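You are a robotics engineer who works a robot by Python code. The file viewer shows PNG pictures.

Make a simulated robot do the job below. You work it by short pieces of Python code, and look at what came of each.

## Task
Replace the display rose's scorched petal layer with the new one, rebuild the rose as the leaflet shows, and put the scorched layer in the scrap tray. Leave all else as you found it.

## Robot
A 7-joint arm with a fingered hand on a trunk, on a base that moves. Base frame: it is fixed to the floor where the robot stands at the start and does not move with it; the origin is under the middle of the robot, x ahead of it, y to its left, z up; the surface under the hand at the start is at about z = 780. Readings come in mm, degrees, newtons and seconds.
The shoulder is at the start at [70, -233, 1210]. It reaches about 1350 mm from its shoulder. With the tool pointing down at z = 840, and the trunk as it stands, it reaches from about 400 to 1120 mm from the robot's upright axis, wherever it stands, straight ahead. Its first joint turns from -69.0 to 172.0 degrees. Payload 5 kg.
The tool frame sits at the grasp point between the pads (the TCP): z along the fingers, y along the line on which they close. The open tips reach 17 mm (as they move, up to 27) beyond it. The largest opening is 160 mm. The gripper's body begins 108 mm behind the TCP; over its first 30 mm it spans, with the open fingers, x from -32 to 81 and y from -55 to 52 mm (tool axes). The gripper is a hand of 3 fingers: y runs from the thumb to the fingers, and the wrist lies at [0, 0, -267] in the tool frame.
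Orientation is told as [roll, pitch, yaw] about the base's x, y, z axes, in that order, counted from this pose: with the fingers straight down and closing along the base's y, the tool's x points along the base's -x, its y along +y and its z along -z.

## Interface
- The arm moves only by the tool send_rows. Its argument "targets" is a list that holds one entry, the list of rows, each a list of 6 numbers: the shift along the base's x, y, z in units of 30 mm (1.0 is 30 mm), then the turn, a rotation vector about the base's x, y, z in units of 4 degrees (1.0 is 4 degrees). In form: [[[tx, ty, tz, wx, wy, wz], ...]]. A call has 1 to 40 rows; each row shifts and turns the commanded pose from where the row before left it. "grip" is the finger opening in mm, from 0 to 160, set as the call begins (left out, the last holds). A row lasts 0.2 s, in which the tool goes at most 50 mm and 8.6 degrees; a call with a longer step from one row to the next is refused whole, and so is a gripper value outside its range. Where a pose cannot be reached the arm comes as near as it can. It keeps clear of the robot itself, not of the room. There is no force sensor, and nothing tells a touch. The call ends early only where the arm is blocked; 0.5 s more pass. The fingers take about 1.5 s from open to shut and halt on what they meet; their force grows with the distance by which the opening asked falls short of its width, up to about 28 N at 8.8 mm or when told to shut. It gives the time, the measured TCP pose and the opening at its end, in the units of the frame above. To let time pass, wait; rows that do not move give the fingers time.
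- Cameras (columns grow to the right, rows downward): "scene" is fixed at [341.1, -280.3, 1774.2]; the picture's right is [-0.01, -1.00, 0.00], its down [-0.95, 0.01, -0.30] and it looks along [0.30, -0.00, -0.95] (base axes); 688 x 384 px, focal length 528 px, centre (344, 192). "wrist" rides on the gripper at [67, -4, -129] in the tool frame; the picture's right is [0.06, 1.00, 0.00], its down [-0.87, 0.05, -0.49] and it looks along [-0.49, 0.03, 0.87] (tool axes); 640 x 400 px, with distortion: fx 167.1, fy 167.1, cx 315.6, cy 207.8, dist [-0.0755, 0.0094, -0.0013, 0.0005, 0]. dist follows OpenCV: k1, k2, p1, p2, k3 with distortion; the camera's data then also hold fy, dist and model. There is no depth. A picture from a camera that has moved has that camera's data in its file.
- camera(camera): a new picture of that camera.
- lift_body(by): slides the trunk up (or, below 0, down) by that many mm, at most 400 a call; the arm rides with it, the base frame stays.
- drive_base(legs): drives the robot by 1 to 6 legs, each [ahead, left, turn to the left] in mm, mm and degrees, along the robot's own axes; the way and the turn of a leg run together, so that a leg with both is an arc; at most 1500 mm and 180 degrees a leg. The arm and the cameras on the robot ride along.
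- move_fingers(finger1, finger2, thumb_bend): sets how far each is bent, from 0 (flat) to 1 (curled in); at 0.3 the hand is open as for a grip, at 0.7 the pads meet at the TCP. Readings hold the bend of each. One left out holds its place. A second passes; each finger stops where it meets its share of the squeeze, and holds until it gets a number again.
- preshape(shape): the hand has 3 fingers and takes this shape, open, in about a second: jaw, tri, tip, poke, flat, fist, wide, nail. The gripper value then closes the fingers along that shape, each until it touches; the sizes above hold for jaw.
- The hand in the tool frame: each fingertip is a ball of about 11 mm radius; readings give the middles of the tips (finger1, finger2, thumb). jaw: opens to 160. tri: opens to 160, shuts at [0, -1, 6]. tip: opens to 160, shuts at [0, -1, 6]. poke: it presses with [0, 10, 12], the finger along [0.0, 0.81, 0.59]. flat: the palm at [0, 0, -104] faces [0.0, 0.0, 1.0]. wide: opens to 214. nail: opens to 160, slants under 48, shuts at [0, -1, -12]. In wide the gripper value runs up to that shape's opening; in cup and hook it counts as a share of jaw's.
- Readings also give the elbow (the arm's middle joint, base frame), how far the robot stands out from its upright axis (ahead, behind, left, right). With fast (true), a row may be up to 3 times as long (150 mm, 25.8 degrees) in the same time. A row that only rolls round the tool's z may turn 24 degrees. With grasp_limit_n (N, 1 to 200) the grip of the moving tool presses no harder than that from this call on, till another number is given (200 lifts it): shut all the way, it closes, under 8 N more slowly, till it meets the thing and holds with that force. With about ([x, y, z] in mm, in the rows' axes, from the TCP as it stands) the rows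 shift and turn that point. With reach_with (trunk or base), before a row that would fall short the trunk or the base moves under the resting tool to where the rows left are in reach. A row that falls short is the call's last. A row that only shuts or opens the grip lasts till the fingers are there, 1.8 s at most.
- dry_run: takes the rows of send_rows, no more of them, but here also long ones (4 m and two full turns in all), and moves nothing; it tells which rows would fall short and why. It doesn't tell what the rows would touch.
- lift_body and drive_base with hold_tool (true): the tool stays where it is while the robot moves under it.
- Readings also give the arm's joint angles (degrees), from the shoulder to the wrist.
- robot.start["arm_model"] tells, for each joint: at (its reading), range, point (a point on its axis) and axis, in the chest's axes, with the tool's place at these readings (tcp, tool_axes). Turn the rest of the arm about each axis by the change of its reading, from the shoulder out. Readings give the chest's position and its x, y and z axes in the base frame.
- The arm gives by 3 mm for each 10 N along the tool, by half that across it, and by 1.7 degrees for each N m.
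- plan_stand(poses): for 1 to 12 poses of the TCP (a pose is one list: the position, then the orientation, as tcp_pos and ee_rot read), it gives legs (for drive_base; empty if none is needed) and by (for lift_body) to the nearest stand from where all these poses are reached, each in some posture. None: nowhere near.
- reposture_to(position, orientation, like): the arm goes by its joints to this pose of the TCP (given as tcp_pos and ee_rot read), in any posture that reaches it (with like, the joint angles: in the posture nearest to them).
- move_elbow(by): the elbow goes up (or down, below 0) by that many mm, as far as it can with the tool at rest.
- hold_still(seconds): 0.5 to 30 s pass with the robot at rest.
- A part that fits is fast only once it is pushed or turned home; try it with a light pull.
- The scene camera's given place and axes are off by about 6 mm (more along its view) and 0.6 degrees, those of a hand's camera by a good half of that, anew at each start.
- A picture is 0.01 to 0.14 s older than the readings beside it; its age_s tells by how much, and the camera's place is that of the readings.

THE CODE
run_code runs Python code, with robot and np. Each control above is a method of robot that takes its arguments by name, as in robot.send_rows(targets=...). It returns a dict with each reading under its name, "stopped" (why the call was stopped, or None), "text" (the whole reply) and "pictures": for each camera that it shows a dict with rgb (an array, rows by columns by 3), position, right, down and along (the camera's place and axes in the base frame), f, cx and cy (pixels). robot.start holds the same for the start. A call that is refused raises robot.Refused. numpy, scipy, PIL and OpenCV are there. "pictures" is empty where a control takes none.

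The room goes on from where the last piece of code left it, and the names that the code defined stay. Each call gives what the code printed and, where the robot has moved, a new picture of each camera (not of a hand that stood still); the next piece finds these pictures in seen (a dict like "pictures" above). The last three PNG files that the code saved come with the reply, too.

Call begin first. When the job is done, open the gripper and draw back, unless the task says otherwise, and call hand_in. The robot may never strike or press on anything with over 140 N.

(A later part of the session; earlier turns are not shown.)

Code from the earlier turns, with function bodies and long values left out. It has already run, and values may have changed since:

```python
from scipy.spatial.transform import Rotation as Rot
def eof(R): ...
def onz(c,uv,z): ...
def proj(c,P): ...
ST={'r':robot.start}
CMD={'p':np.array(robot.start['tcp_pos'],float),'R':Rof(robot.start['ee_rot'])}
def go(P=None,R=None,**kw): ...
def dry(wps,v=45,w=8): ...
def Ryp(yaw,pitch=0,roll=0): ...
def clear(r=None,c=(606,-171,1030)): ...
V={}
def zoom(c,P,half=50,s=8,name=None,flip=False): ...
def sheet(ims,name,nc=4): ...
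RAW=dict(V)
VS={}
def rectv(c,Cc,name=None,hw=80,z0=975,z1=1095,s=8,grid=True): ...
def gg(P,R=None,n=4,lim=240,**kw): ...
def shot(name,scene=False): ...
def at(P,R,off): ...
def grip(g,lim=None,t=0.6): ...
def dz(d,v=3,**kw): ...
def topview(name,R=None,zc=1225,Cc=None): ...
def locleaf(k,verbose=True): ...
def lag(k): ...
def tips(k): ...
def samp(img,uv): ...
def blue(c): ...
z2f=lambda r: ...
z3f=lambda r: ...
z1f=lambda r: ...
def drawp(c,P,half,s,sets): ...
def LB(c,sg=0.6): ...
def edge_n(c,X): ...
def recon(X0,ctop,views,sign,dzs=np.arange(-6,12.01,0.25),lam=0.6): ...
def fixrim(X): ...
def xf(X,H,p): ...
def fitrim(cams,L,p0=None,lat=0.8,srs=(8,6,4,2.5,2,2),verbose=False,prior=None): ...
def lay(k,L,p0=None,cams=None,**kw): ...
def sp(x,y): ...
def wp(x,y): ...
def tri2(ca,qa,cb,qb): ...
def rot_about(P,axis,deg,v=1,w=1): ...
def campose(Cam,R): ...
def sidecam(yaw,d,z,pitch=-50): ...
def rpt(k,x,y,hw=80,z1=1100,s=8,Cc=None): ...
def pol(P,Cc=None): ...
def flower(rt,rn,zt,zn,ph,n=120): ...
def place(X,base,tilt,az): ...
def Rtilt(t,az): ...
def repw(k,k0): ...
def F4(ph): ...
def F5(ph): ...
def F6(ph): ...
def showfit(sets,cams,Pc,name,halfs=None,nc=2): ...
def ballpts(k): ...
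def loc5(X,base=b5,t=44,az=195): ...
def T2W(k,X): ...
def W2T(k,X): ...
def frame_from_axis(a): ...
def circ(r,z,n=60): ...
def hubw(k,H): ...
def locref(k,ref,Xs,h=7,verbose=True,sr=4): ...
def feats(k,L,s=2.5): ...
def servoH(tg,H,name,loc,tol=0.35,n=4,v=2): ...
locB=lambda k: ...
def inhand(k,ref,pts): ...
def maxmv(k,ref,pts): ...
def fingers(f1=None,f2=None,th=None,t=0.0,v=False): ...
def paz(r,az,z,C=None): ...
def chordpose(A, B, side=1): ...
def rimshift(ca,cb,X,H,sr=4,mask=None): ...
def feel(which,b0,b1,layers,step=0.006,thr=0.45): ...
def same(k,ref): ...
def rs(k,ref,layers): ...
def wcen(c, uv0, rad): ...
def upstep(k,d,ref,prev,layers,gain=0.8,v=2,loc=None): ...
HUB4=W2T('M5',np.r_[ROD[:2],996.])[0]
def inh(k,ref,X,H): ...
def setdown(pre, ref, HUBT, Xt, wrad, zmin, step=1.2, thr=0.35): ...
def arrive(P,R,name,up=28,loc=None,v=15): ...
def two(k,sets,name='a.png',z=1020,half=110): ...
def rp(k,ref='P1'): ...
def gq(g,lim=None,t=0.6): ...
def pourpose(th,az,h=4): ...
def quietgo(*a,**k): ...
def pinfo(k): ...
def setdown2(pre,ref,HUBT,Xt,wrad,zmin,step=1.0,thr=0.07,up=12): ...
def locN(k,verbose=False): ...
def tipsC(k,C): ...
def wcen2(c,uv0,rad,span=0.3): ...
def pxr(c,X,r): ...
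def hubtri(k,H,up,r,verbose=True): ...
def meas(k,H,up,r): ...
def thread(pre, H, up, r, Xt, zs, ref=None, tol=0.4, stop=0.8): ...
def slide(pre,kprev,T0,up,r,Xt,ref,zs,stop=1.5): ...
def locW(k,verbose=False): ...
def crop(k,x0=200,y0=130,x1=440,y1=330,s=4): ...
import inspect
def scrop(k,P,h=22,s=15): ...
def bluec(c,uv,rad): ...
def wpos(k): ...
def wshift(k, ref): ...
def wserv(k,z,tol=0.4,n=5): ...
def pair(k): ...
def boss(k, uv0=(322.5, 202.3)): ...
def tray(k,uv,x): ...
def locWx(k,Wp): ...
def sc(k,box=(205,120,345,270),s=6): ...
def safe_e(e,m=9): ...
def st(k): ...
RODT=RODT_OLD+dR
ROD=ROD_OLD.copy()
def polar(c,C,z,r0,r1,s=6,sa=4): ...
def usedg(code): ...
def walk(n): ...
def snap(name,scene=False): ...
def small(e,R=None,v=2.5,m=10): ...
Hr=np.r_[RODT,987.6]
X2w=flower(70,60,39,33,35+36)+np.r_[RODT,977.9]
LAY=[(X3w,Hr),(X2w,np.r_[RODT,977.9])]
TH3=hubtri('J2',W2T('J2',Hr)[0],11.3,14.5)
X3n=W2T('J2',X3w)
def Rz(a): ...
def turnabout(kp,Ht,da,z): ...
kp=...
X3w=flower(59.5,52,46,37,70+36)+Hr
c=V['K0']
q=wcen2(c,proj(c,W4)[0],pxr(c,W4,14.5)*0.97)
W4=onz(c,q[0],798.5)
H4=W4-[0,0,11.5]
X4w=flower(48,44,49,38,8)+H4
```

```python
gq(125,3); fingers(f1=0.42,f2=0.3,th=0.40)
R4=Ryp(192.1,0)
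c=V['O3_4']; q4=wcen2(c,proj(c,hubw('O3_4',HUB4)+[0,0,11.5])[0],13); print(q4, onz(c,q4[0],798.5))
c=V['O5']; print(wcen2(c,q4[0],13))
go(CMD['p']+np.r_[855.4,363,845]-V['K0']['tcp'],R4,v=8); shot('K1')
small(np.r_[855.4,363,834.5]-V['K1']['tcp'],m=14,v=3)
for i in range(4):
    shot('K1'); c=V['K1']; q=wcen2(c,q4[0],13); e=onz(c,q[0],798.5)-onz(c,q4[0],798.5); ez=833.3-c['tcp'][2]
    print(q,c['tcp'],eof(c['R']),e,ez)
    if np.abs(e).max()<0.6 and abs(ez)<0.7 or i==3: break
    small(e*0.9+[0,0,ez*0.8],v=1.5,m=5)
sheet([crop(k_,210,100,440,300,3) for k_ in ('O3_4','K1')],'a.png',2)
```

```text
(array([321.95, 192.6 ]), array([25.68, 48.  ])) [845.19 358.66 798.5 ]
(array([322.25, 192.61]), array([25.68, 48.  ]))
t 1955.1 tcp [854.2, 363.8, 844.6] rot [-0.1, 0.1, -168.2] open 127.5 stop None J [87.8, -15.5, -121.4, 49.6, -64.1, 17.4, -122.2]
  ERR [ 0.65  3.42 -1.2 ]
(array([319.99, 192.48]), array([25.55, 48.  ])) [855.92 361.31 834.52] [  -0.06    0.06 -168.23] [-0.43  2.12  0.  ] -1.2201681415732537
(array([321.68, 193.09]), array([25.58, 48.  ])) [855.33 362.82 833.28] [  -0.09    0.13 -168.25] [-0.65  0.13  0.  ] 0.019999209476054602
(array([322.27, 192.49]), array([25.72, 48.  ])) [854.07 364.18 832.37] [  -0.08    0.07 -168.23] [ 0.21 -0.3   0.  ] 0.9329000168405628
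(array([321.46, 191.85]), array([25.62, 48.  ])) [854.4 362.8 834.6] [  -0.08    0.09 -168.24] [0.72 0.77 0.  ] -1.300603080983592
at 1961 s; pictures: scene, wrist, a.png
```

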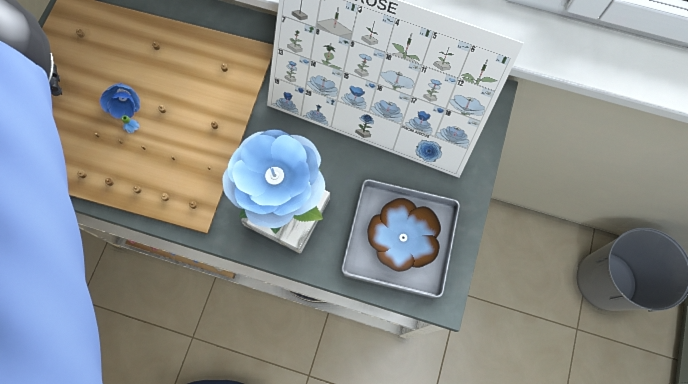

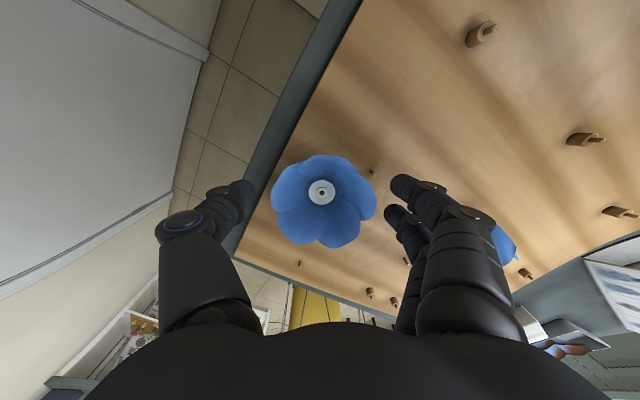

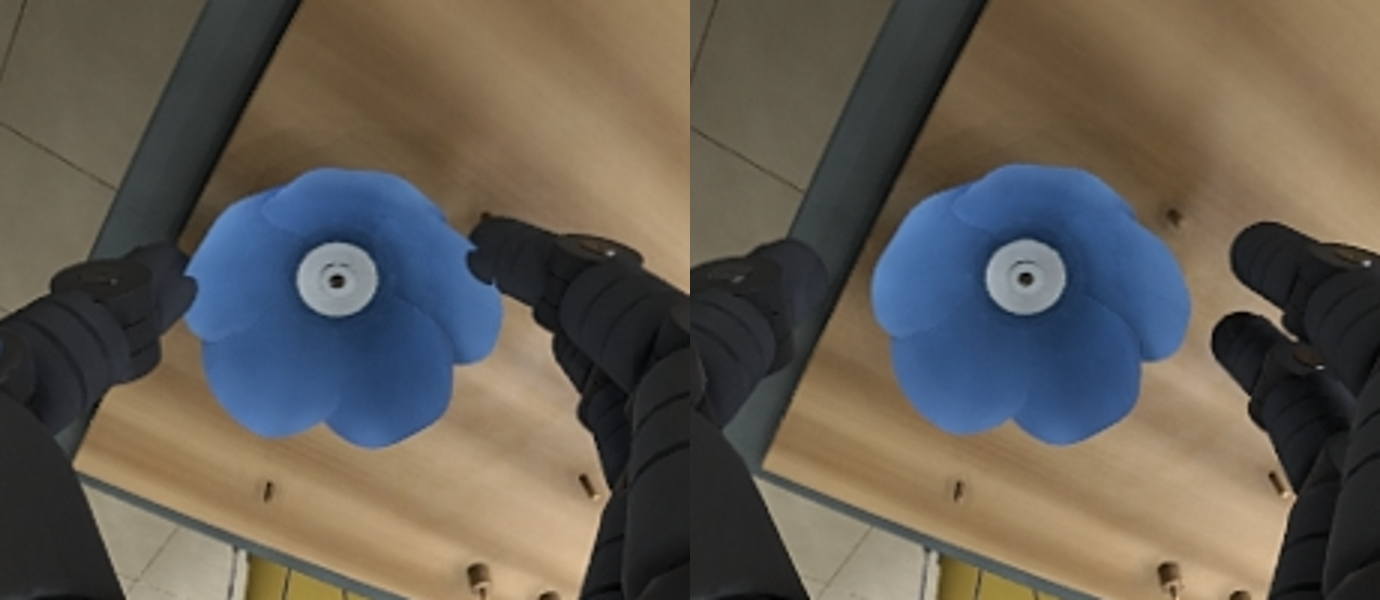

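```python
print(ST['r']['bend'],ST['r']['fingertips'])
small([0.6,0.6,-1.2],v=1,m=3)
fingers(f2=0.3,v=True); fingers(f1=0.46,f2=0.3,th=0.44,v=True)
shot('K2'); c=V['K2']; q=wcen2(c,q4[0],13); print(q,c['tcp']); H4=onz(c,q[0],798.5)-[0,0,11.5]; X4w=flower(48,44,49,38,8)+H4
for a_,b_ in ((0.48,0.46),(0.495,0.472),(0.51,0.485),(0.53,0.505),(0.555,0.525)):
    r=fingers(f1=a_,th=b_); snap('K3'); same('K3','K2'); print(r['bend'],r['fingertips'],rs('K3','K2',[(X4w,H4)]),wcen2(V['K3'],q[0],13)[0]-q[0])
sheet([crop(k_,210,100,440,300,3) for k_ in ('O3_4','K3')],'a.png',2)
```

```text
[0.4, 0.39, 0.4] [[14.7, 69.9, 6.9], [-15.2, 72.2, 8.2], [0.4, -71.0, 5.0]]
fingers {'finger2': 0.3} [0.4, 0.39, 0.4] [[14.7, 69.9, 6.9], [-15.2, 72.2, 8.2], [0.4, -71.0, 5.0]] 127.5
fingers {'finger1': 0.46, 'finger2': 0.3, 'thumb_bend': 0.44} [0.45, 0.39, 0.42] [[14.5, 59.2, 6.3], [-15.2, 72.2, 8.2], [0.6, -64.6, 4.4]] 111.7
(array([322.45, 192.91]), array([25.76, 48.  ])) [855.05 363.1  832.9 ]
[0.47, 0.39, 0.45] [[14.9, 56.3, 6.8], [-15.2, 72.2, 8.2], [0.6, -59.6, 4.2]] [tilt 0.0 az 259 rot -0.0 n 116] [ 0.01 -0.01]
[0.49, 0.39, 0.46] [[15.4, 52.4, 7.0], [-15.2, 72.2, 8.2], [-0.1, -57.2, 4.9]] [tilt 0.0 az 176 rot -0.0 n 110] [ 0.01 -0.  ]
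[0.5, 0.39, 0.48] [[15.5, 49.1, 7.0], [-15.2, 72.2, 8.2], [0.5, -54.4, 5.3]] [tilt 0.0 az 120 rot 0.0 n 107] [0.01 0.01]
[0.52, 0.39, 0.5] [[15.0, 46.4, 7.0], [-15.2, 72.2, 8.2], [-0.2, -50.3, 5.8]] [tilt 1.0 az 169 rot -0.4 n 106] [0.26 0.21]
[0.51, 0.39, 0.51] [[15.0, 46.4, 7.0], [-15.2, 72.2, 8.2], [0.0, -49.7, 5.4]] [tilt 1.2 az 254 rot 0.4 n 104] [1.15 0.46]
at 1969 s; pictures: scene, wrist, a.png
```

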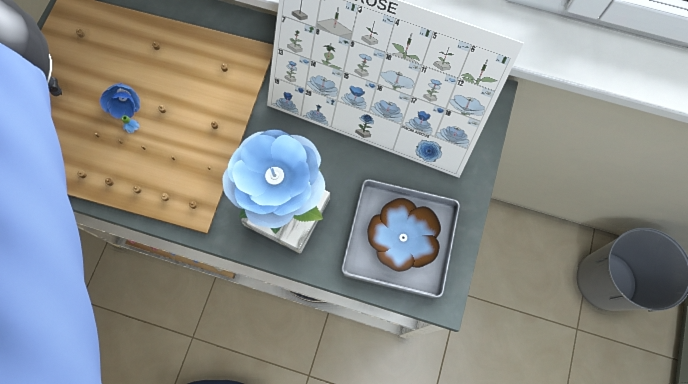

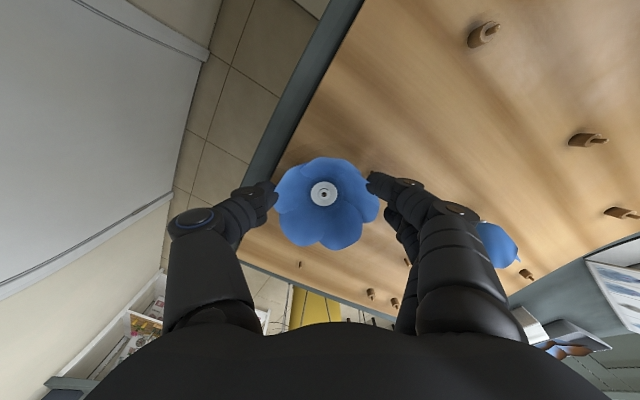

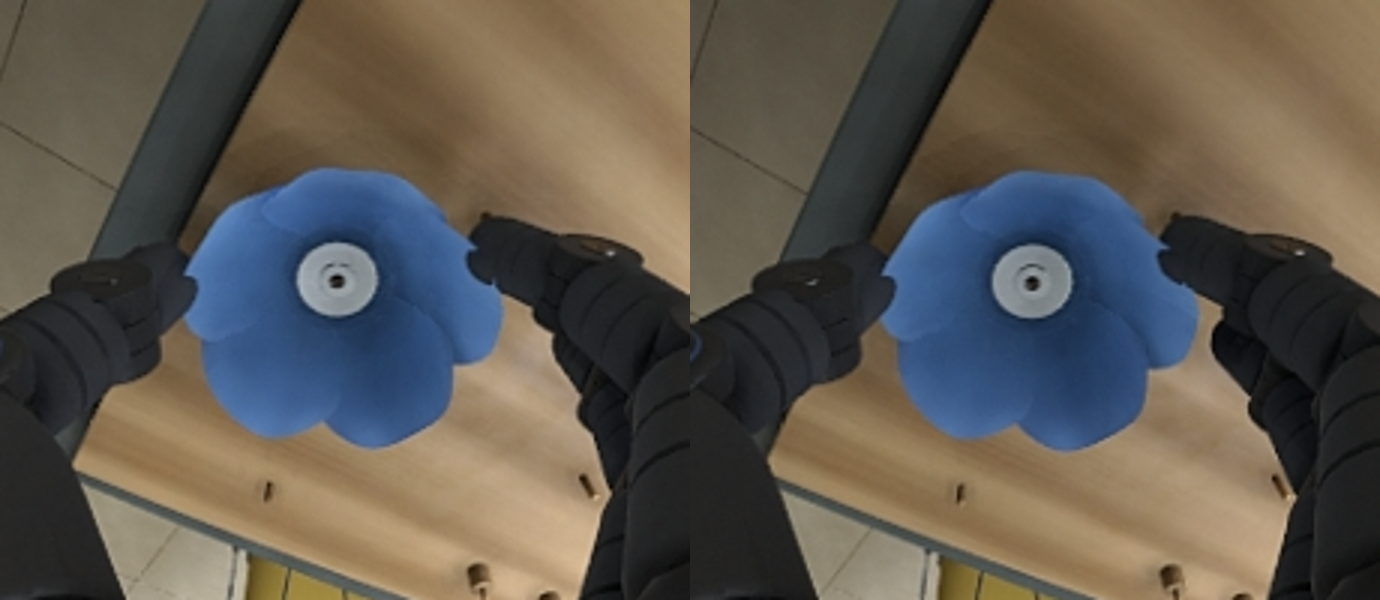

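```python
shot('K3'); q3=wcen2(V['K3'],q[0],13)[0]
small([0,0,5],v=2); shot('K4'); print(inh('K4','K3',X4w,H4),wcen2(V['K4'],q3,13)[0]-q3,ST['r']['fingertips'])
dz(25,v=5,quiet=True); shot('K5'); print(inh('K5','K3',X4w,H4),wcen2(V['K5'],q3,13)[0]-q3,ST['r']['fingertips'])
sheet([crop(k_,210,100,440,300,3) for k_ in ('K3','K5')],'a.png',2)
```

```text
[  0.18 204.18   0.08 114.  ] [-0.   -0.54] [[15.0, 46.4, 7.0], [-15.2, 72.2, 8.2], [0.0, -49.7, 5.4]]
  ERR [ 1.35  1.44 -1.64]
[  0.2  171.29   0.54  94.  ] [ 0.01 -0.56] [[15.0, 46.4, 7.0], [-15.2, 72.2, 8.2], [0.0, -49.7, 5.4]]
at 1973 s; pictures: scene, wrist, a.png
```

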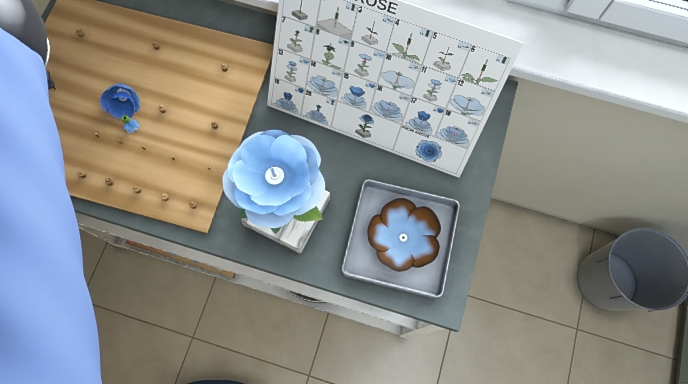

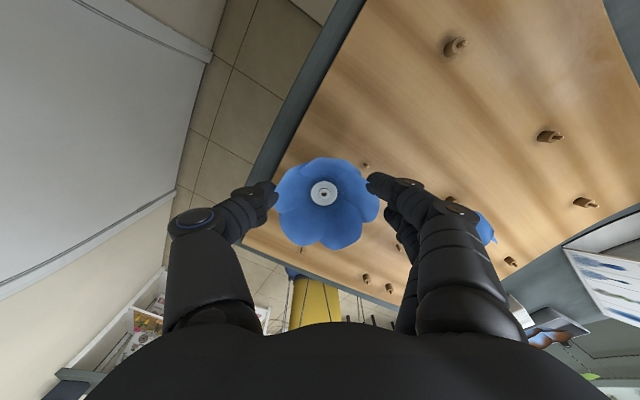

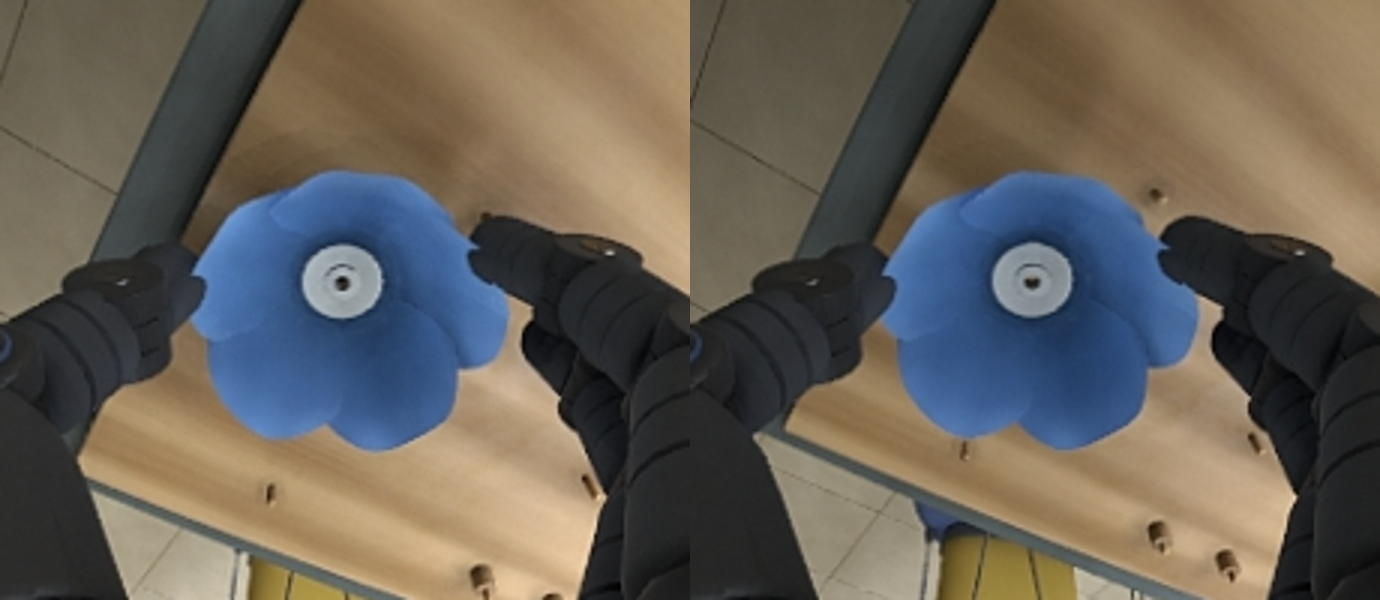

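```python
q3=wcen2(V['K5'],q3,13)[0]; X4n=W2T('K3',X4w); TH4=W2T('K3',H4)[0]; print(TH4)
X4k=T2W('K5',X4n); H4k=hubw('K5',TH4)
gg(np.r_[840,330,1000],None,n=2,v=18)
gg(np.r_[740,80,1135],None,n=3,v=20)
shot('K6'); print(inh('K6','K5',X4k,H4k),wcen2(V['K6'],q3,13)[0]-q3)
R4=Ryp(182.5,0)
gg(at(np.r_[RODT,1090],R4,TH4),R4,n=4,v=20,w=4)
go(at(np.r_[RODT,1058],R4,TH4),None,v=8)
shot('K7',True); locleaf('K7'); print(inh('K7','K5',X4k,H4k),wcen2(V['K7'],q3,13)[0]-q3)
c4=proj(V['K7'],hubw('K7',TH4)+[0,0,20])[0]
two('K7',[(T2W('K7',X4n),(255,0,0))],z=1080)
TH4m=hubtri('K7',TH4,11.3,14.5)
```

```text
[-10.9    2.8   45.92]
  ERR [ 0.2  1.8 -2.1]
t 1975.3 tcp [840.2, 331.8, 997.9] rot [-0.2, 0.2, -168.2] open 83.9 stop None J [99.2, -8.0, -114.4, 65.1, -70.0, 18.4, -117.4]
[467, 478, 606, 586, 557]
t 1981.0 tcp [739.7, 80.9, 1133.9] rot [-0.2, 0.1, -168.1] open 83.8 stop None J [115.4, 20.1, -114.3, 104.0, -69.6, 19.0, -109.6]
[562, 524, 471, 428, 306]
[  0.13 178.28   0.18  73.  ] [ 0.17 -0.2 ]
t 1987.3 tcp [624.7, -171.1, 1134.6] rot [0.2, -0.2, -177.5] open 83.7 stop None J [122.2, 47.7, -119.7, 124.9, -74.4, 14.2, -109.2]
[620, 466, 375, 320, 109]
t 1988.5 tcp [624.5, -172.6, 1103.6] rot [0.2, -0.3, -177.5] open 83.7 stop None J [120.3, 47.7, -121.3, 124.9, -72.6, 11.6, -109.2]
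K7 n 48 tcp [ 624.3  -170.64 1103.71] rot [   0.03   -0.18 -177.55] sd [0.29 0.28 0.29] rms 0.06
[  1.14 205.29   0.34  32.  ] [ 0.12 -0.32]
K7 tri [ 614.31 -174.96 1070.06] [0.2, 0.2] tool [-10.02   3.87  44.99] px [323.79 192.52] [25.62 48.  ] [19.95 48.  ]
at 1989 s; pictures: scene, wrist, a.png
```

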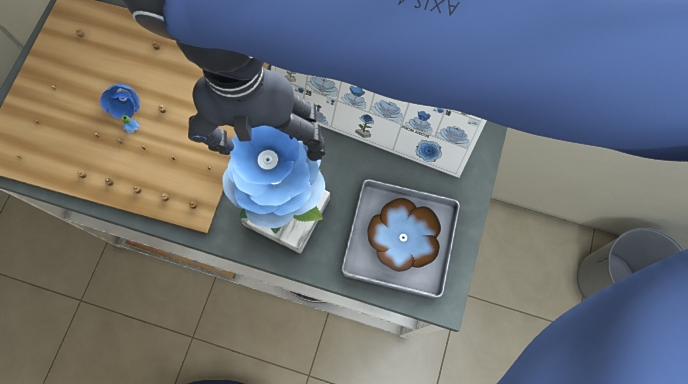

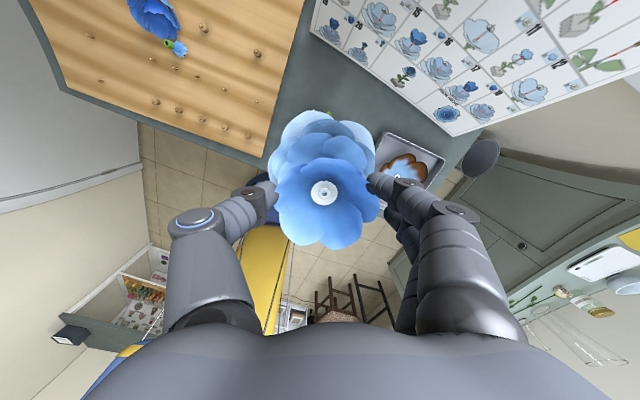

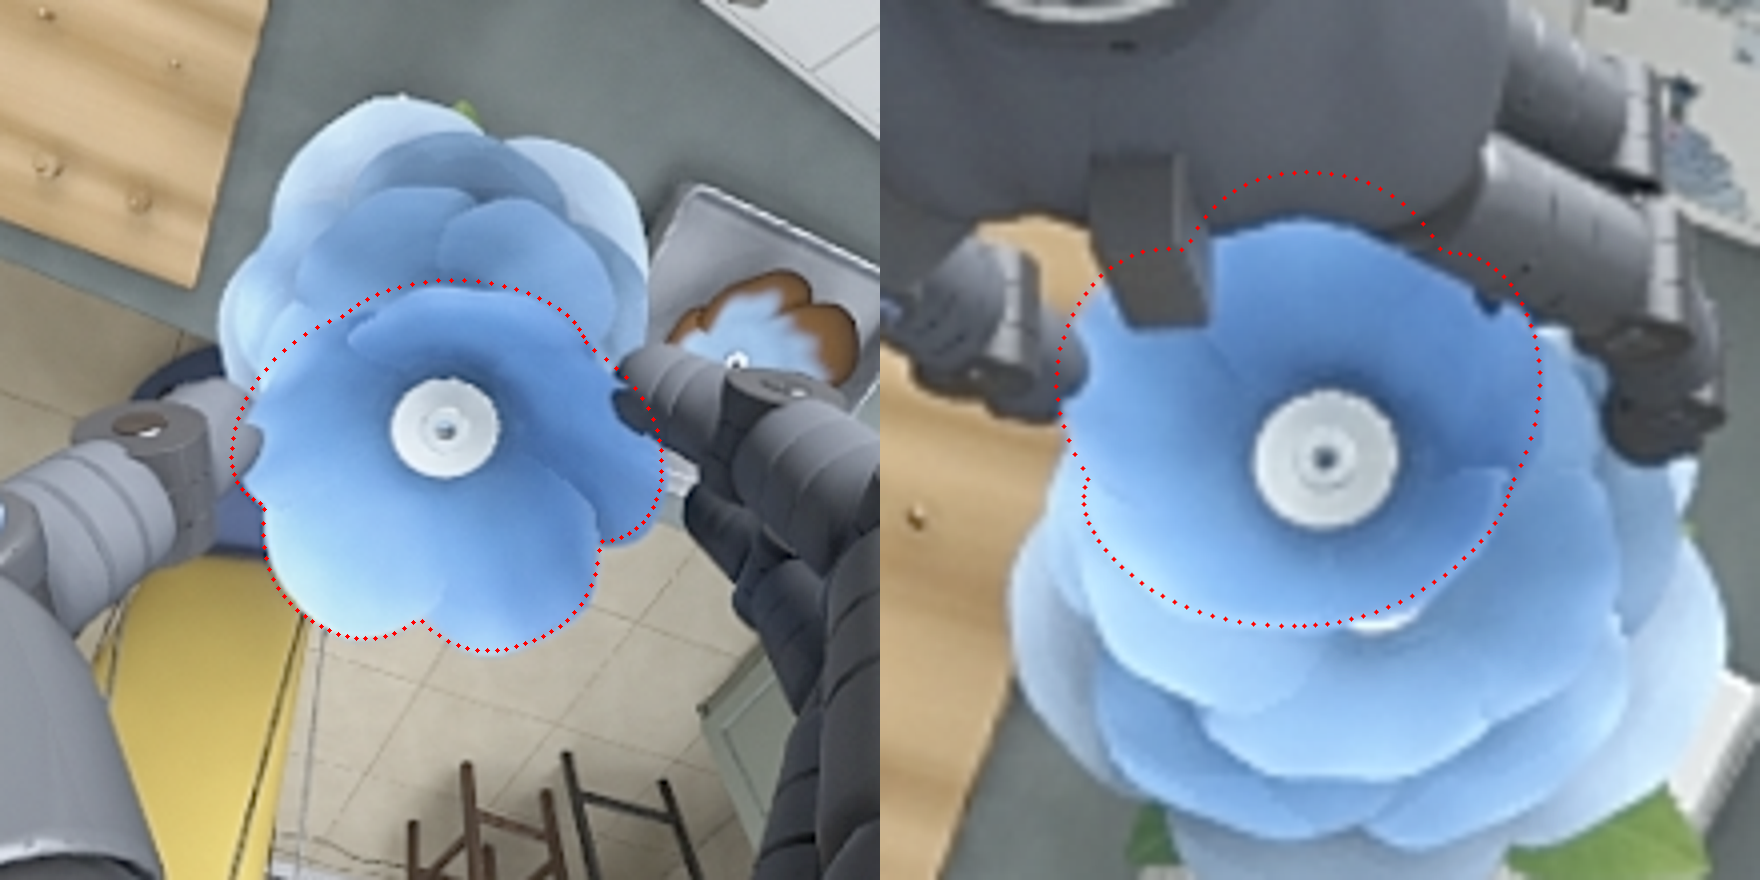

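```python
RODS=RODT.copy(); RODT=RODS+[0.4,0]
kk,TH4=thread('L4a',TH4m,11.3,14.5,X4n,[1037.5,1035,1033,1031,1029,1026,1023],stop=1.0)
two(kk,[(T2W(kk,X4n),(255,0,0))],z=1040)
```

```text
L4as hub [  -0.19   -0.55 1037.66] tool [-10.11   3.94  45.26] it 4
L4a0 hub [   0.24   -0.26 1034.54] moved in hand [ 0.02 -0.03 -0.08] tilt 0.0 az 86 rot 0.0 n 100 83.7
L4a1 hub [  -0.35    0.35 1033.59] moved in hand [ 0.08 -0.05 -0.21] tilt 0.0 az 303 rot -0.0 n 100 83.7
L4a2 hub [   0.1    -0.01 1030.69] moved in hand [-0.05 -0.    0.  ] tilt 0.0 az 30 rot 0.0 n 98 83.7
L4a3 hub [   0.27    0.73 1029.53] moved in hand [ 0.07 -0.06 -0.21] tilt 0.0 az 46 rot -0.0 n 97 83.7
L4a4 hub [   0.11   -0.02 1026.1 ] moved in hand [ 0.23 -0.43 -0.11] tilt 0.3 az 121 rot -0.1 n 95 83.6
L4a5 hub [   0.01   -0.02 1022.47] moved in hand [ 0.51 -0.55 -0.06] tilt 0.6 az 124 rot -0.1 n 93 83.5
at 2005 s; pictures: scene, wrist, a.png
```

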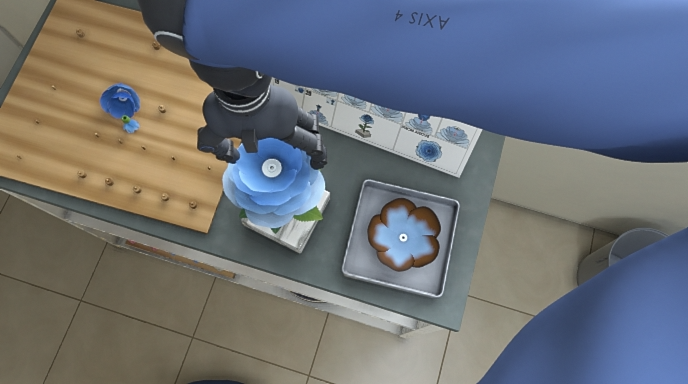

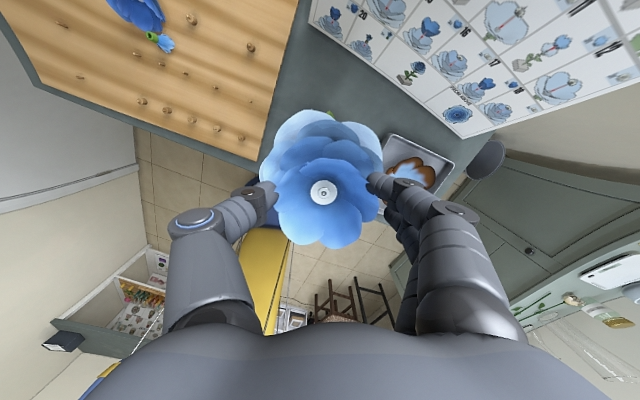

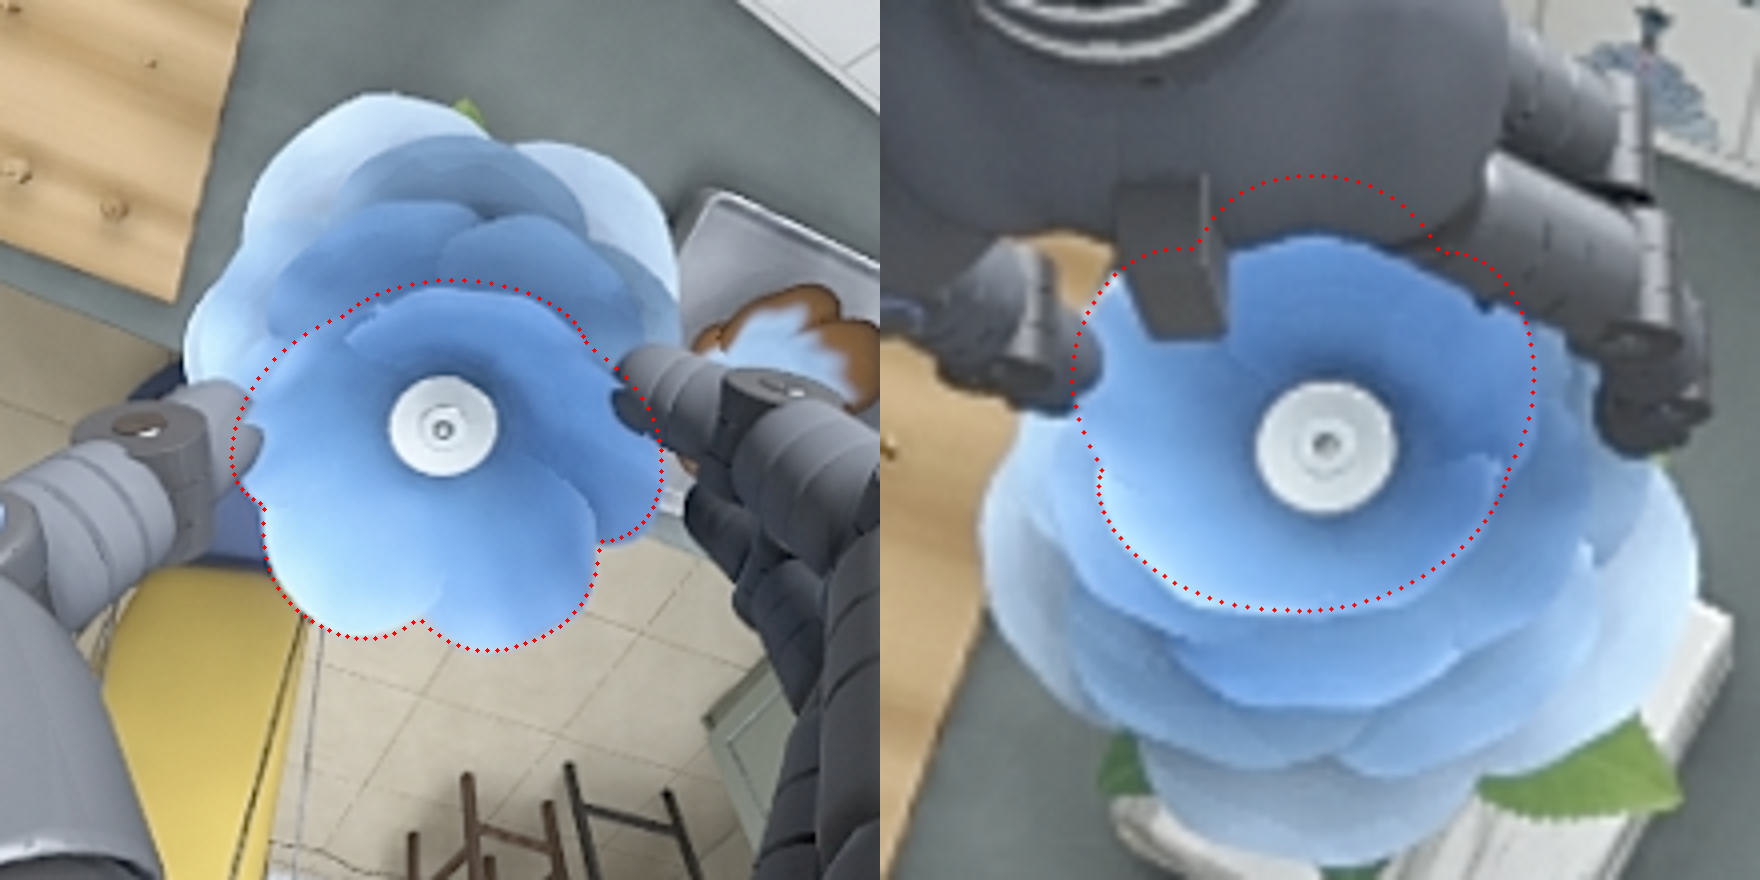

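```python
RODT=RODS+[0.2,0.1]; TH4b=hubtri(kk,TH4,11.3,14.5)
kk=slide('L4b',kk,TH4b,11.3,14.5,X4n,kk,[1017,1011,1005,1000.5])
two(kk,[(T2W(kk,X4n),(255,0,0))],z=1020); print(tips(kk))
```

```text
L4a5 tri [ 614.86 -176.2  1033.77] [0.2, 0.2] tool [-9.6   3.39 45.2 ] px [323.39 192.05] [25.67 48.  ] [19.19 48.  ]
L4b0 hub [   0.26   -0.24 1016.73] dpx [ 0.16 -0.14] tilt 0.1 az 127 rot 0.0 n 102 83.5
L4b1 hub [   0.14    0.39 1010.97] dpx [0.37 0.09] tilt 0.2 az 265 rot -0.1 n 100 83.5
L4b2 hub [  -0.43   -0.27 1005.45] dpx [ 0.09 -0.71] tilt 0.6 az 192 rot -0.6 n 90 83.1
L4b3 hub [  -0.05    0.13 1000.22] dpx [ 0.31 -0.37] tilt 0.3 az 210 rot -0.0 n 81 83.1
[(49.7, 303, 1038.4), (68.8, 268, 1037.3), (54.3, 81, 1039.9)]
at 2010 s; pictures: scene, wrist, a.png
```

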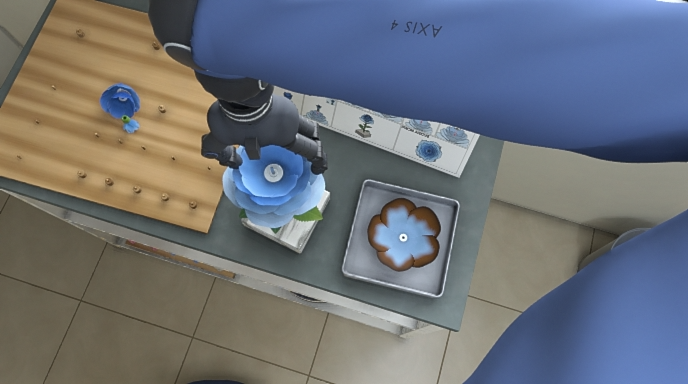

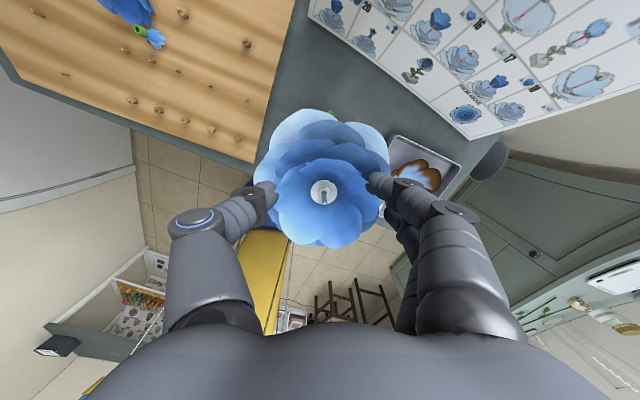

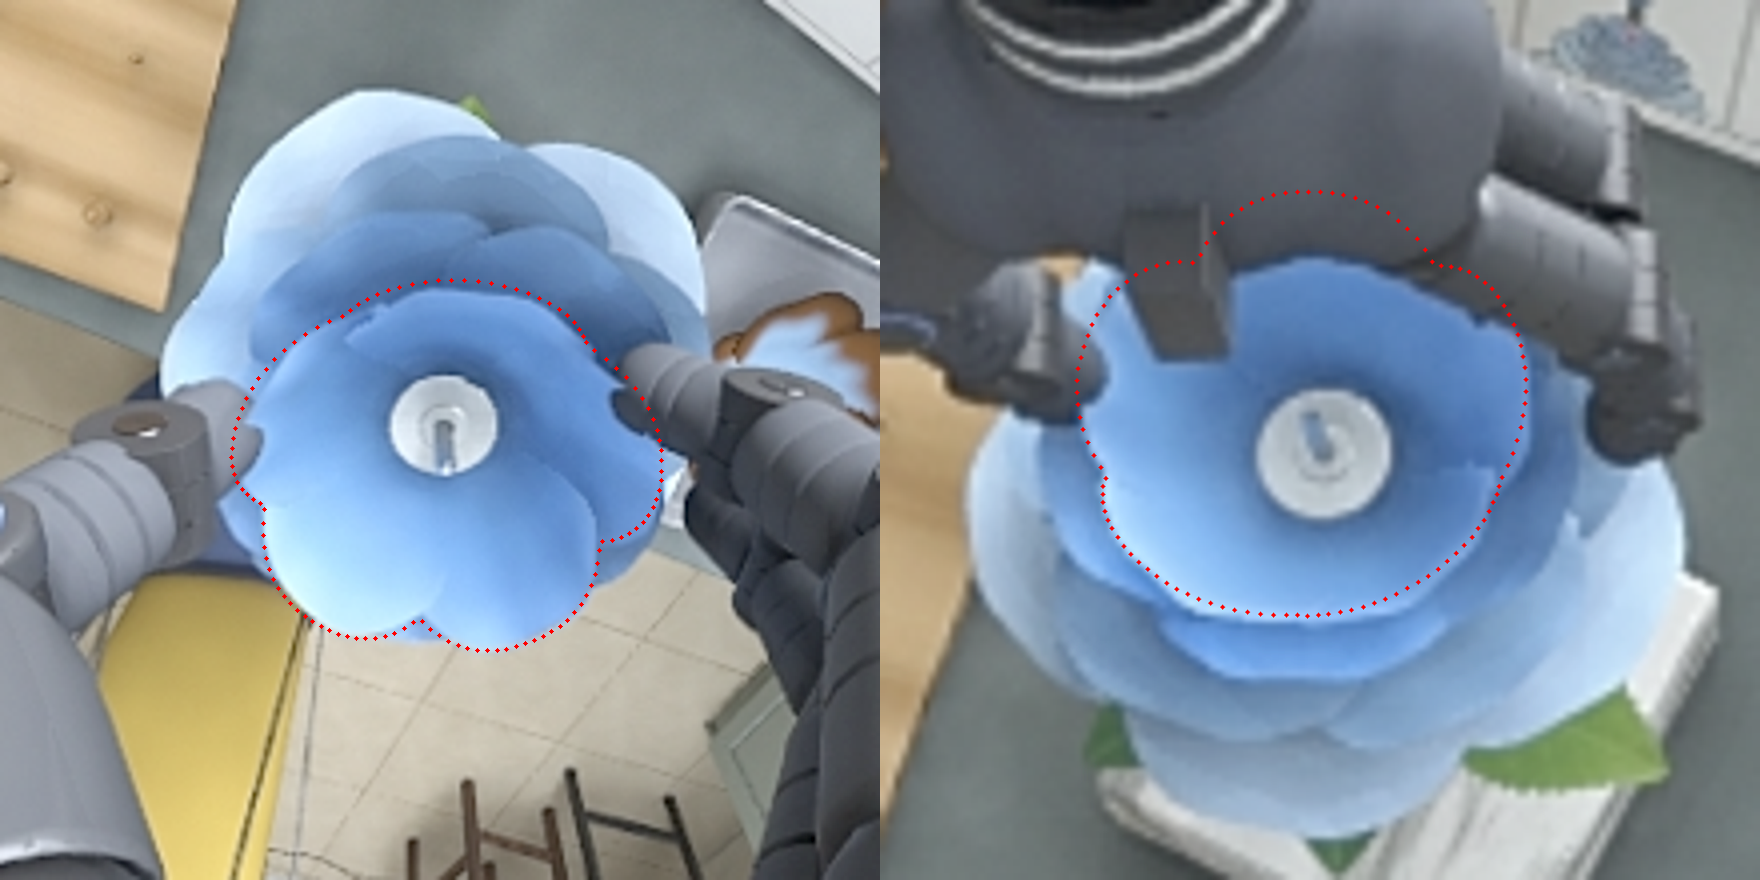

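```python
LAY=[(X3w,Hr)]
fingers(f1=0.495,th=0.48); shot('M0',True); lag('M0'); hubtri('M0',TH4b,11.3,14.5); print(rs('M0',kk,LAY),ST['r']['fingertips'])
fingers(f1=0.475,th=0.46); small([0,0,2],v=1); fingers(f1=0.45,th=0.435); small([0,0,3],v=1.5); fingers(f1=0.42,th=0.40)
shot('M1',True); lag('M1'); hubtri('M1',W2T('M1',np.r_[RODT,997.3])[0],11.3,14.5); print(rs('M1',kk,LAY),ST['r']['fingertips'])
gq(130,200); dz(30,v=8,quiet=True)
topview('M2',Ryp(200),1215); lag('M2')
X4r=flower(48,44,49,38,70.5)+np.r_[RODT,997.3]
sheet([polar(V['M2'],ROD,1011,40,85),polar(V['M2'],ROD,1035,25,70)],'a.png',1)
drawp(V['M2'],np.r_[ROD[:2],1010],85,5,[(X2w,(255,0,0)),(X3w,(255,255,0)),(X4r,(255,0,255))]).save('b.png')
```

```text
M0 tri [ 614.99 -176.   1008.24] [0.3, 0.3] tool [-9.18  3.41 48.52] px [323.35 190.45] [25.5 48. ] [18.41 48.  ]
[tilt 0.0 az 134 rot -0.1 n 83] [[15.4, 52.4, 6.2], [-15.2, 72.2, 8.2], [0.2, -55.9, 5.2]]
M1 tri [ 615.03 -176.06 1008.23] [0.3, 0.3] tool [-9.25  3.54 53.12] px [323.33 188.85] [25.07 48.  ] [18.4 48. ]
[tilt 0.1 az 181 rot -0.1 n 61] [[14.8, 66.2, 6.2], [-15.2, 72.2, 8.2], [-0.2, -69.5, 4.8]]
t 2020.9 tcp [556.4, -206.5, 1084.2] rot [0.1, -0.3, -159.9] open 127.4 stop None J [122.1, 54.1, -124.1, 133.3, -72.8, 8.1, -125.3]
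at 2022 s; pictures: scene, wrist, a.png, b.png
```

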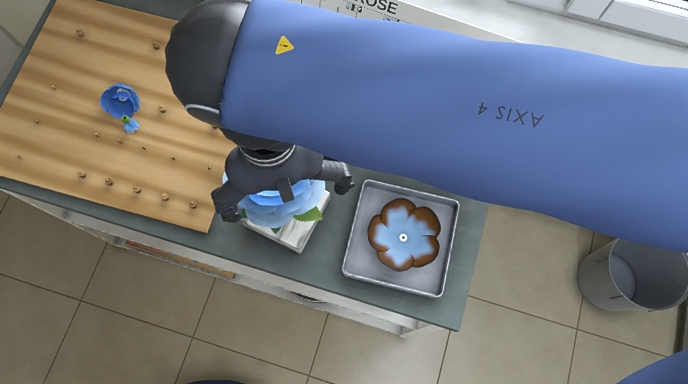

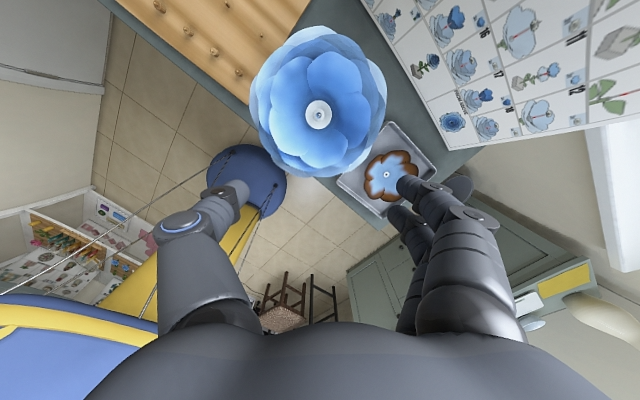

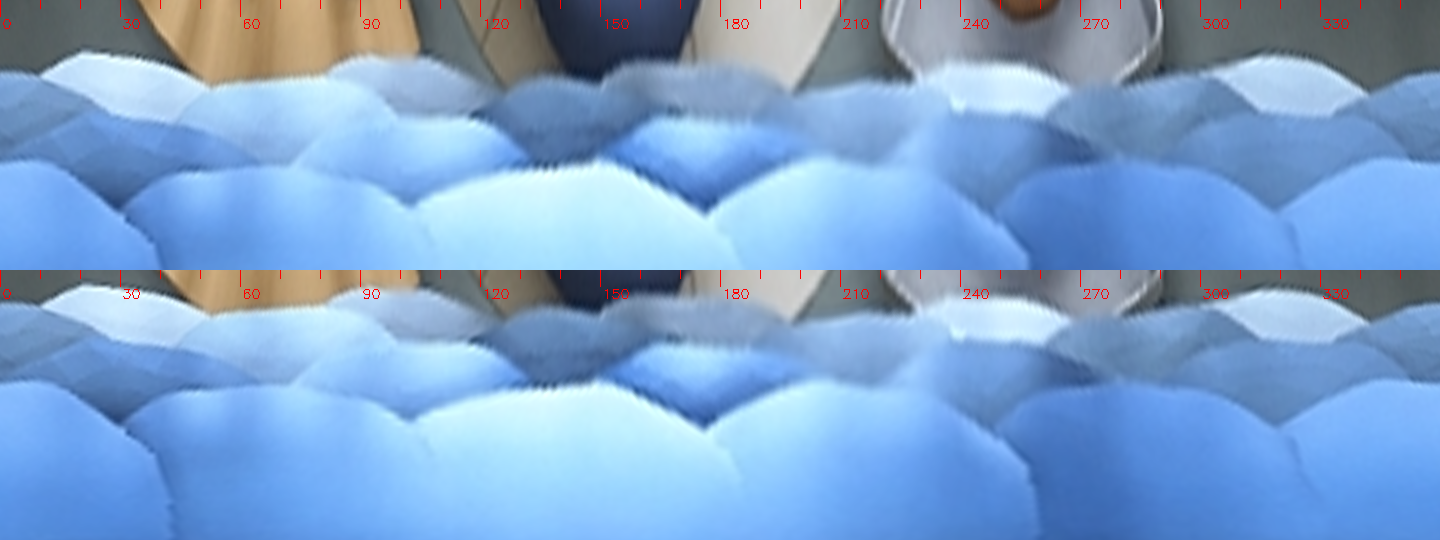

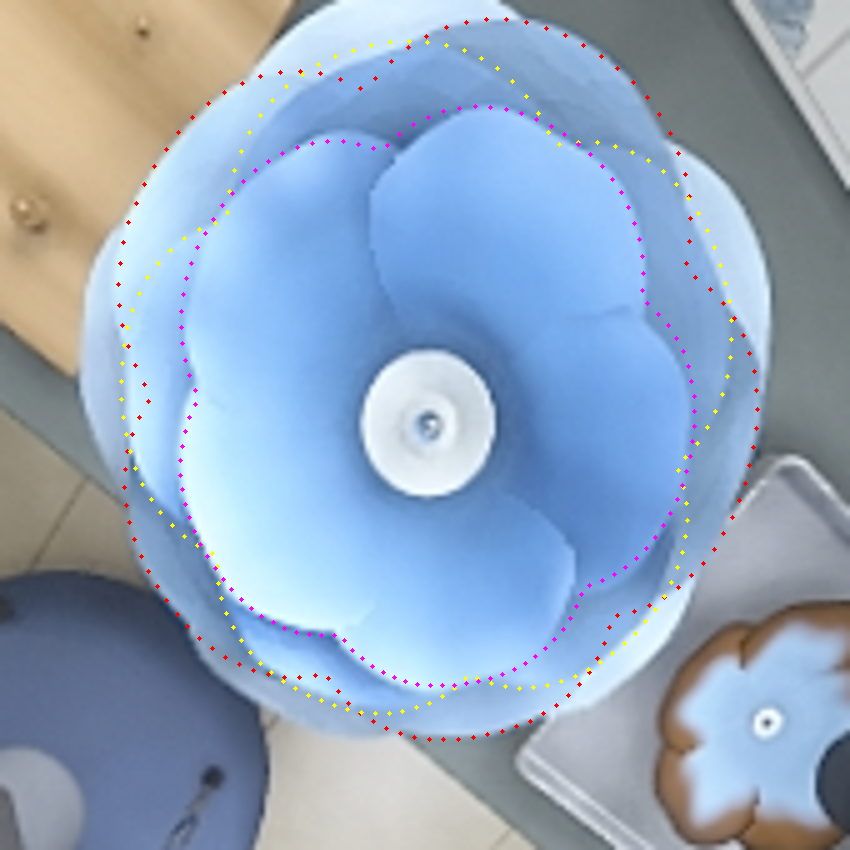

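```python
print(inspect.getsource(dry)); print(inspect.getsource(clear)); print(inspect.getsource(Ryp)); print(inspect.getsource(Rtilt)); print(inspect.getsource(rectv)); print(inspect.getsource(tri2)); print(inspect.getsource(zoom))
print(F5.shape,F6.shape)
go(np.r_[600,-150,1125],None,v=20)
gg(np.r_[720,100,1110],Ryp(110),n=4,v=30,w=8)
gg(np.r_[760,150,960],Ryp(15),n=4,v=30,w=8)
shot('N0',True)
C5=np.array([835,165,820.])
sheet([drawp(V['N0'],C5,70,6,[]),drawp(VS['N0'],C5,35,12,[])],'a.png',2)
```

```text
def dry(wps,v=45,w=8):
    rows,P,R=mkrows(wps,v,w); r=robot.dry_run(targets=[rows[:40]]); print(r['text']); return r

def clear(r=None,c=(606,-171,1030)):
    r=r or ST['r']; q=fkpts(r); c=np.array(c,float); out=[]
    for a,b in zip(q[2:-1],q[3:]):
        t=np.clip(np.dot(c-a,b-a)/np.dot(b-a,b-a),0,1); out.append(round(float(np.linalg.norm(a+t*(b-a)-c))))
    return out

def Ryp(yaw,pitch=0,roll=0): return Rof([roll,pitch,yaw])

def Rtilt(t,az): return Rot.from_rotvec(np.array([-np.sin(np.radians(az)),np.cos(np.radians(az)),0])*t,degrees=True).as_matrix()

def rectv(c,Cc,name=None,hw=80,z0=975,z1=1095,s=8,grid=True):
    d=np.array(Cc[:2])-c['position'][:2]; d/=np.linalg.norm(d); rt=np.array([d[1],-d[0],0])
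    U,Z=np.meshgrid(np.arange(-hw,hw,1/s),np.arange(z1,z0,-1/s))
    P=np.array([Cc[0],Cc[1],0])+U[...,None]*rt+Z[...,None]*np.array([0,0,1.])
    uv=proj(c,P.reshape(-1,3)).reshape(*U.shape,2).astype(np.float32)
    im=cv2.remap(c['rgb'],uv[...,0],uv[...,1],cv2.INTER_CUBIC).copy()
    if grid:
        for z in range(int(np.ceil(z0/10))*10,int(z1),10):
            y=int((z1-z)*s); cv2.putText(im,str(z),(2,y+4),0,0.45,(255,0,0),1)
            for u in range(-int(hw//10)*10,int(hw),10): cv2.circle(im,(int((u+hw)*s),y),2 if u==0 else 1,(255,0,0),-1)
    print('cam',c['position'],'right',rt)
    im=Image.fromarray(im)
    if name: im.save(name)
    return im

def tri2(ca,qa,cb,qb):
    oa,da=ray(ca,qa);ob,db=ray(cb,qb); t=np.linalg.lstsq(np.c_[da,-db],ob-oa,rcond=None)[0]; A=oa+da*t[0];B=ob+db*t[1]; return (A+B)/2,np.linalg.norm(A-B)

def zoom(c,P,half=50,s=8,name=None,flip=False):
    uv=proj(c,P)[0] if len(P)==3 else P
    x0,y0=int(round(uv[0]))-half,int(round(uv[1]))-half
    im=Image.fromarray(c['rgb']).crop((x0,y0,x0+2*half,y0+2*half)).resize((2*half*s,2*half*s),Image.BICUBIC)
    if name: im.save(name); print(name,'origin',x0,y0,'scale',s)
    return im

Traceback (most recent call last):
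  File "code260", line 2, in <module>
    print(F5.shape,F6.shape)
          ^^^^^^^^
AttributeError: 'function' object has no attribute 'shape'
at 2022 s; pictures: none, as the robot has not moved
```

```python
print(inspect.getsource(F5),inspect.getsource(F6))
go(np.r_[600,-150,1125],None,v=20)
gg(np.r_[720,100,1110],Ryp(110),n=4,v=30,w=8)
gg(np.r_[760,150,930],Ryp(15),n=4,v=30,w=8)
shot('N0',True)
C5=np.array([835,165,820.])
sheet([drawp(V['N0'],C5,70,6,[]),drawp(VS['N0'],C5,35,12,[])],'a.png',2)
```

```text
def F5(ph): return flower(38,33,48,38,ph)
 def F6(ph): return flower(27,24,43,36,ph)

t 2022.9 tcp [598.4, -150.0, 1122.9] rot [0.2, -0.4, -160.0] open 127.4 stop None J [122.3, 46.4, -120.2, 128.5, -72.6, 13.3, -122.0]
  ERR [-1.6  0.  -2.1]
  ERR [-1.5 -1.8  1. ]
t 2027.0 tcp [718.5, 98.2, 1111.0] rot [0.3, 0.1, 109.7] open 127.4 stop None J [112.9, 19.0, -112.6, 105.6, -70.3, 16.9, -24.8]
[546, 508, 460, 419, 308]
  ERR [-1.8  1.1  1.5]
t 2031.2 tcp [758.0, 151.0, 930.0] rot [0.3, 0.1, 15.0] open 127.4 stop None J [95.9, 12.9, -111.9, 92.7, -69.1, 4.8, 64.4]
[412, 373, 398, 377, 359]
at 2032 s; pictures: scene, wrist, a.png
```

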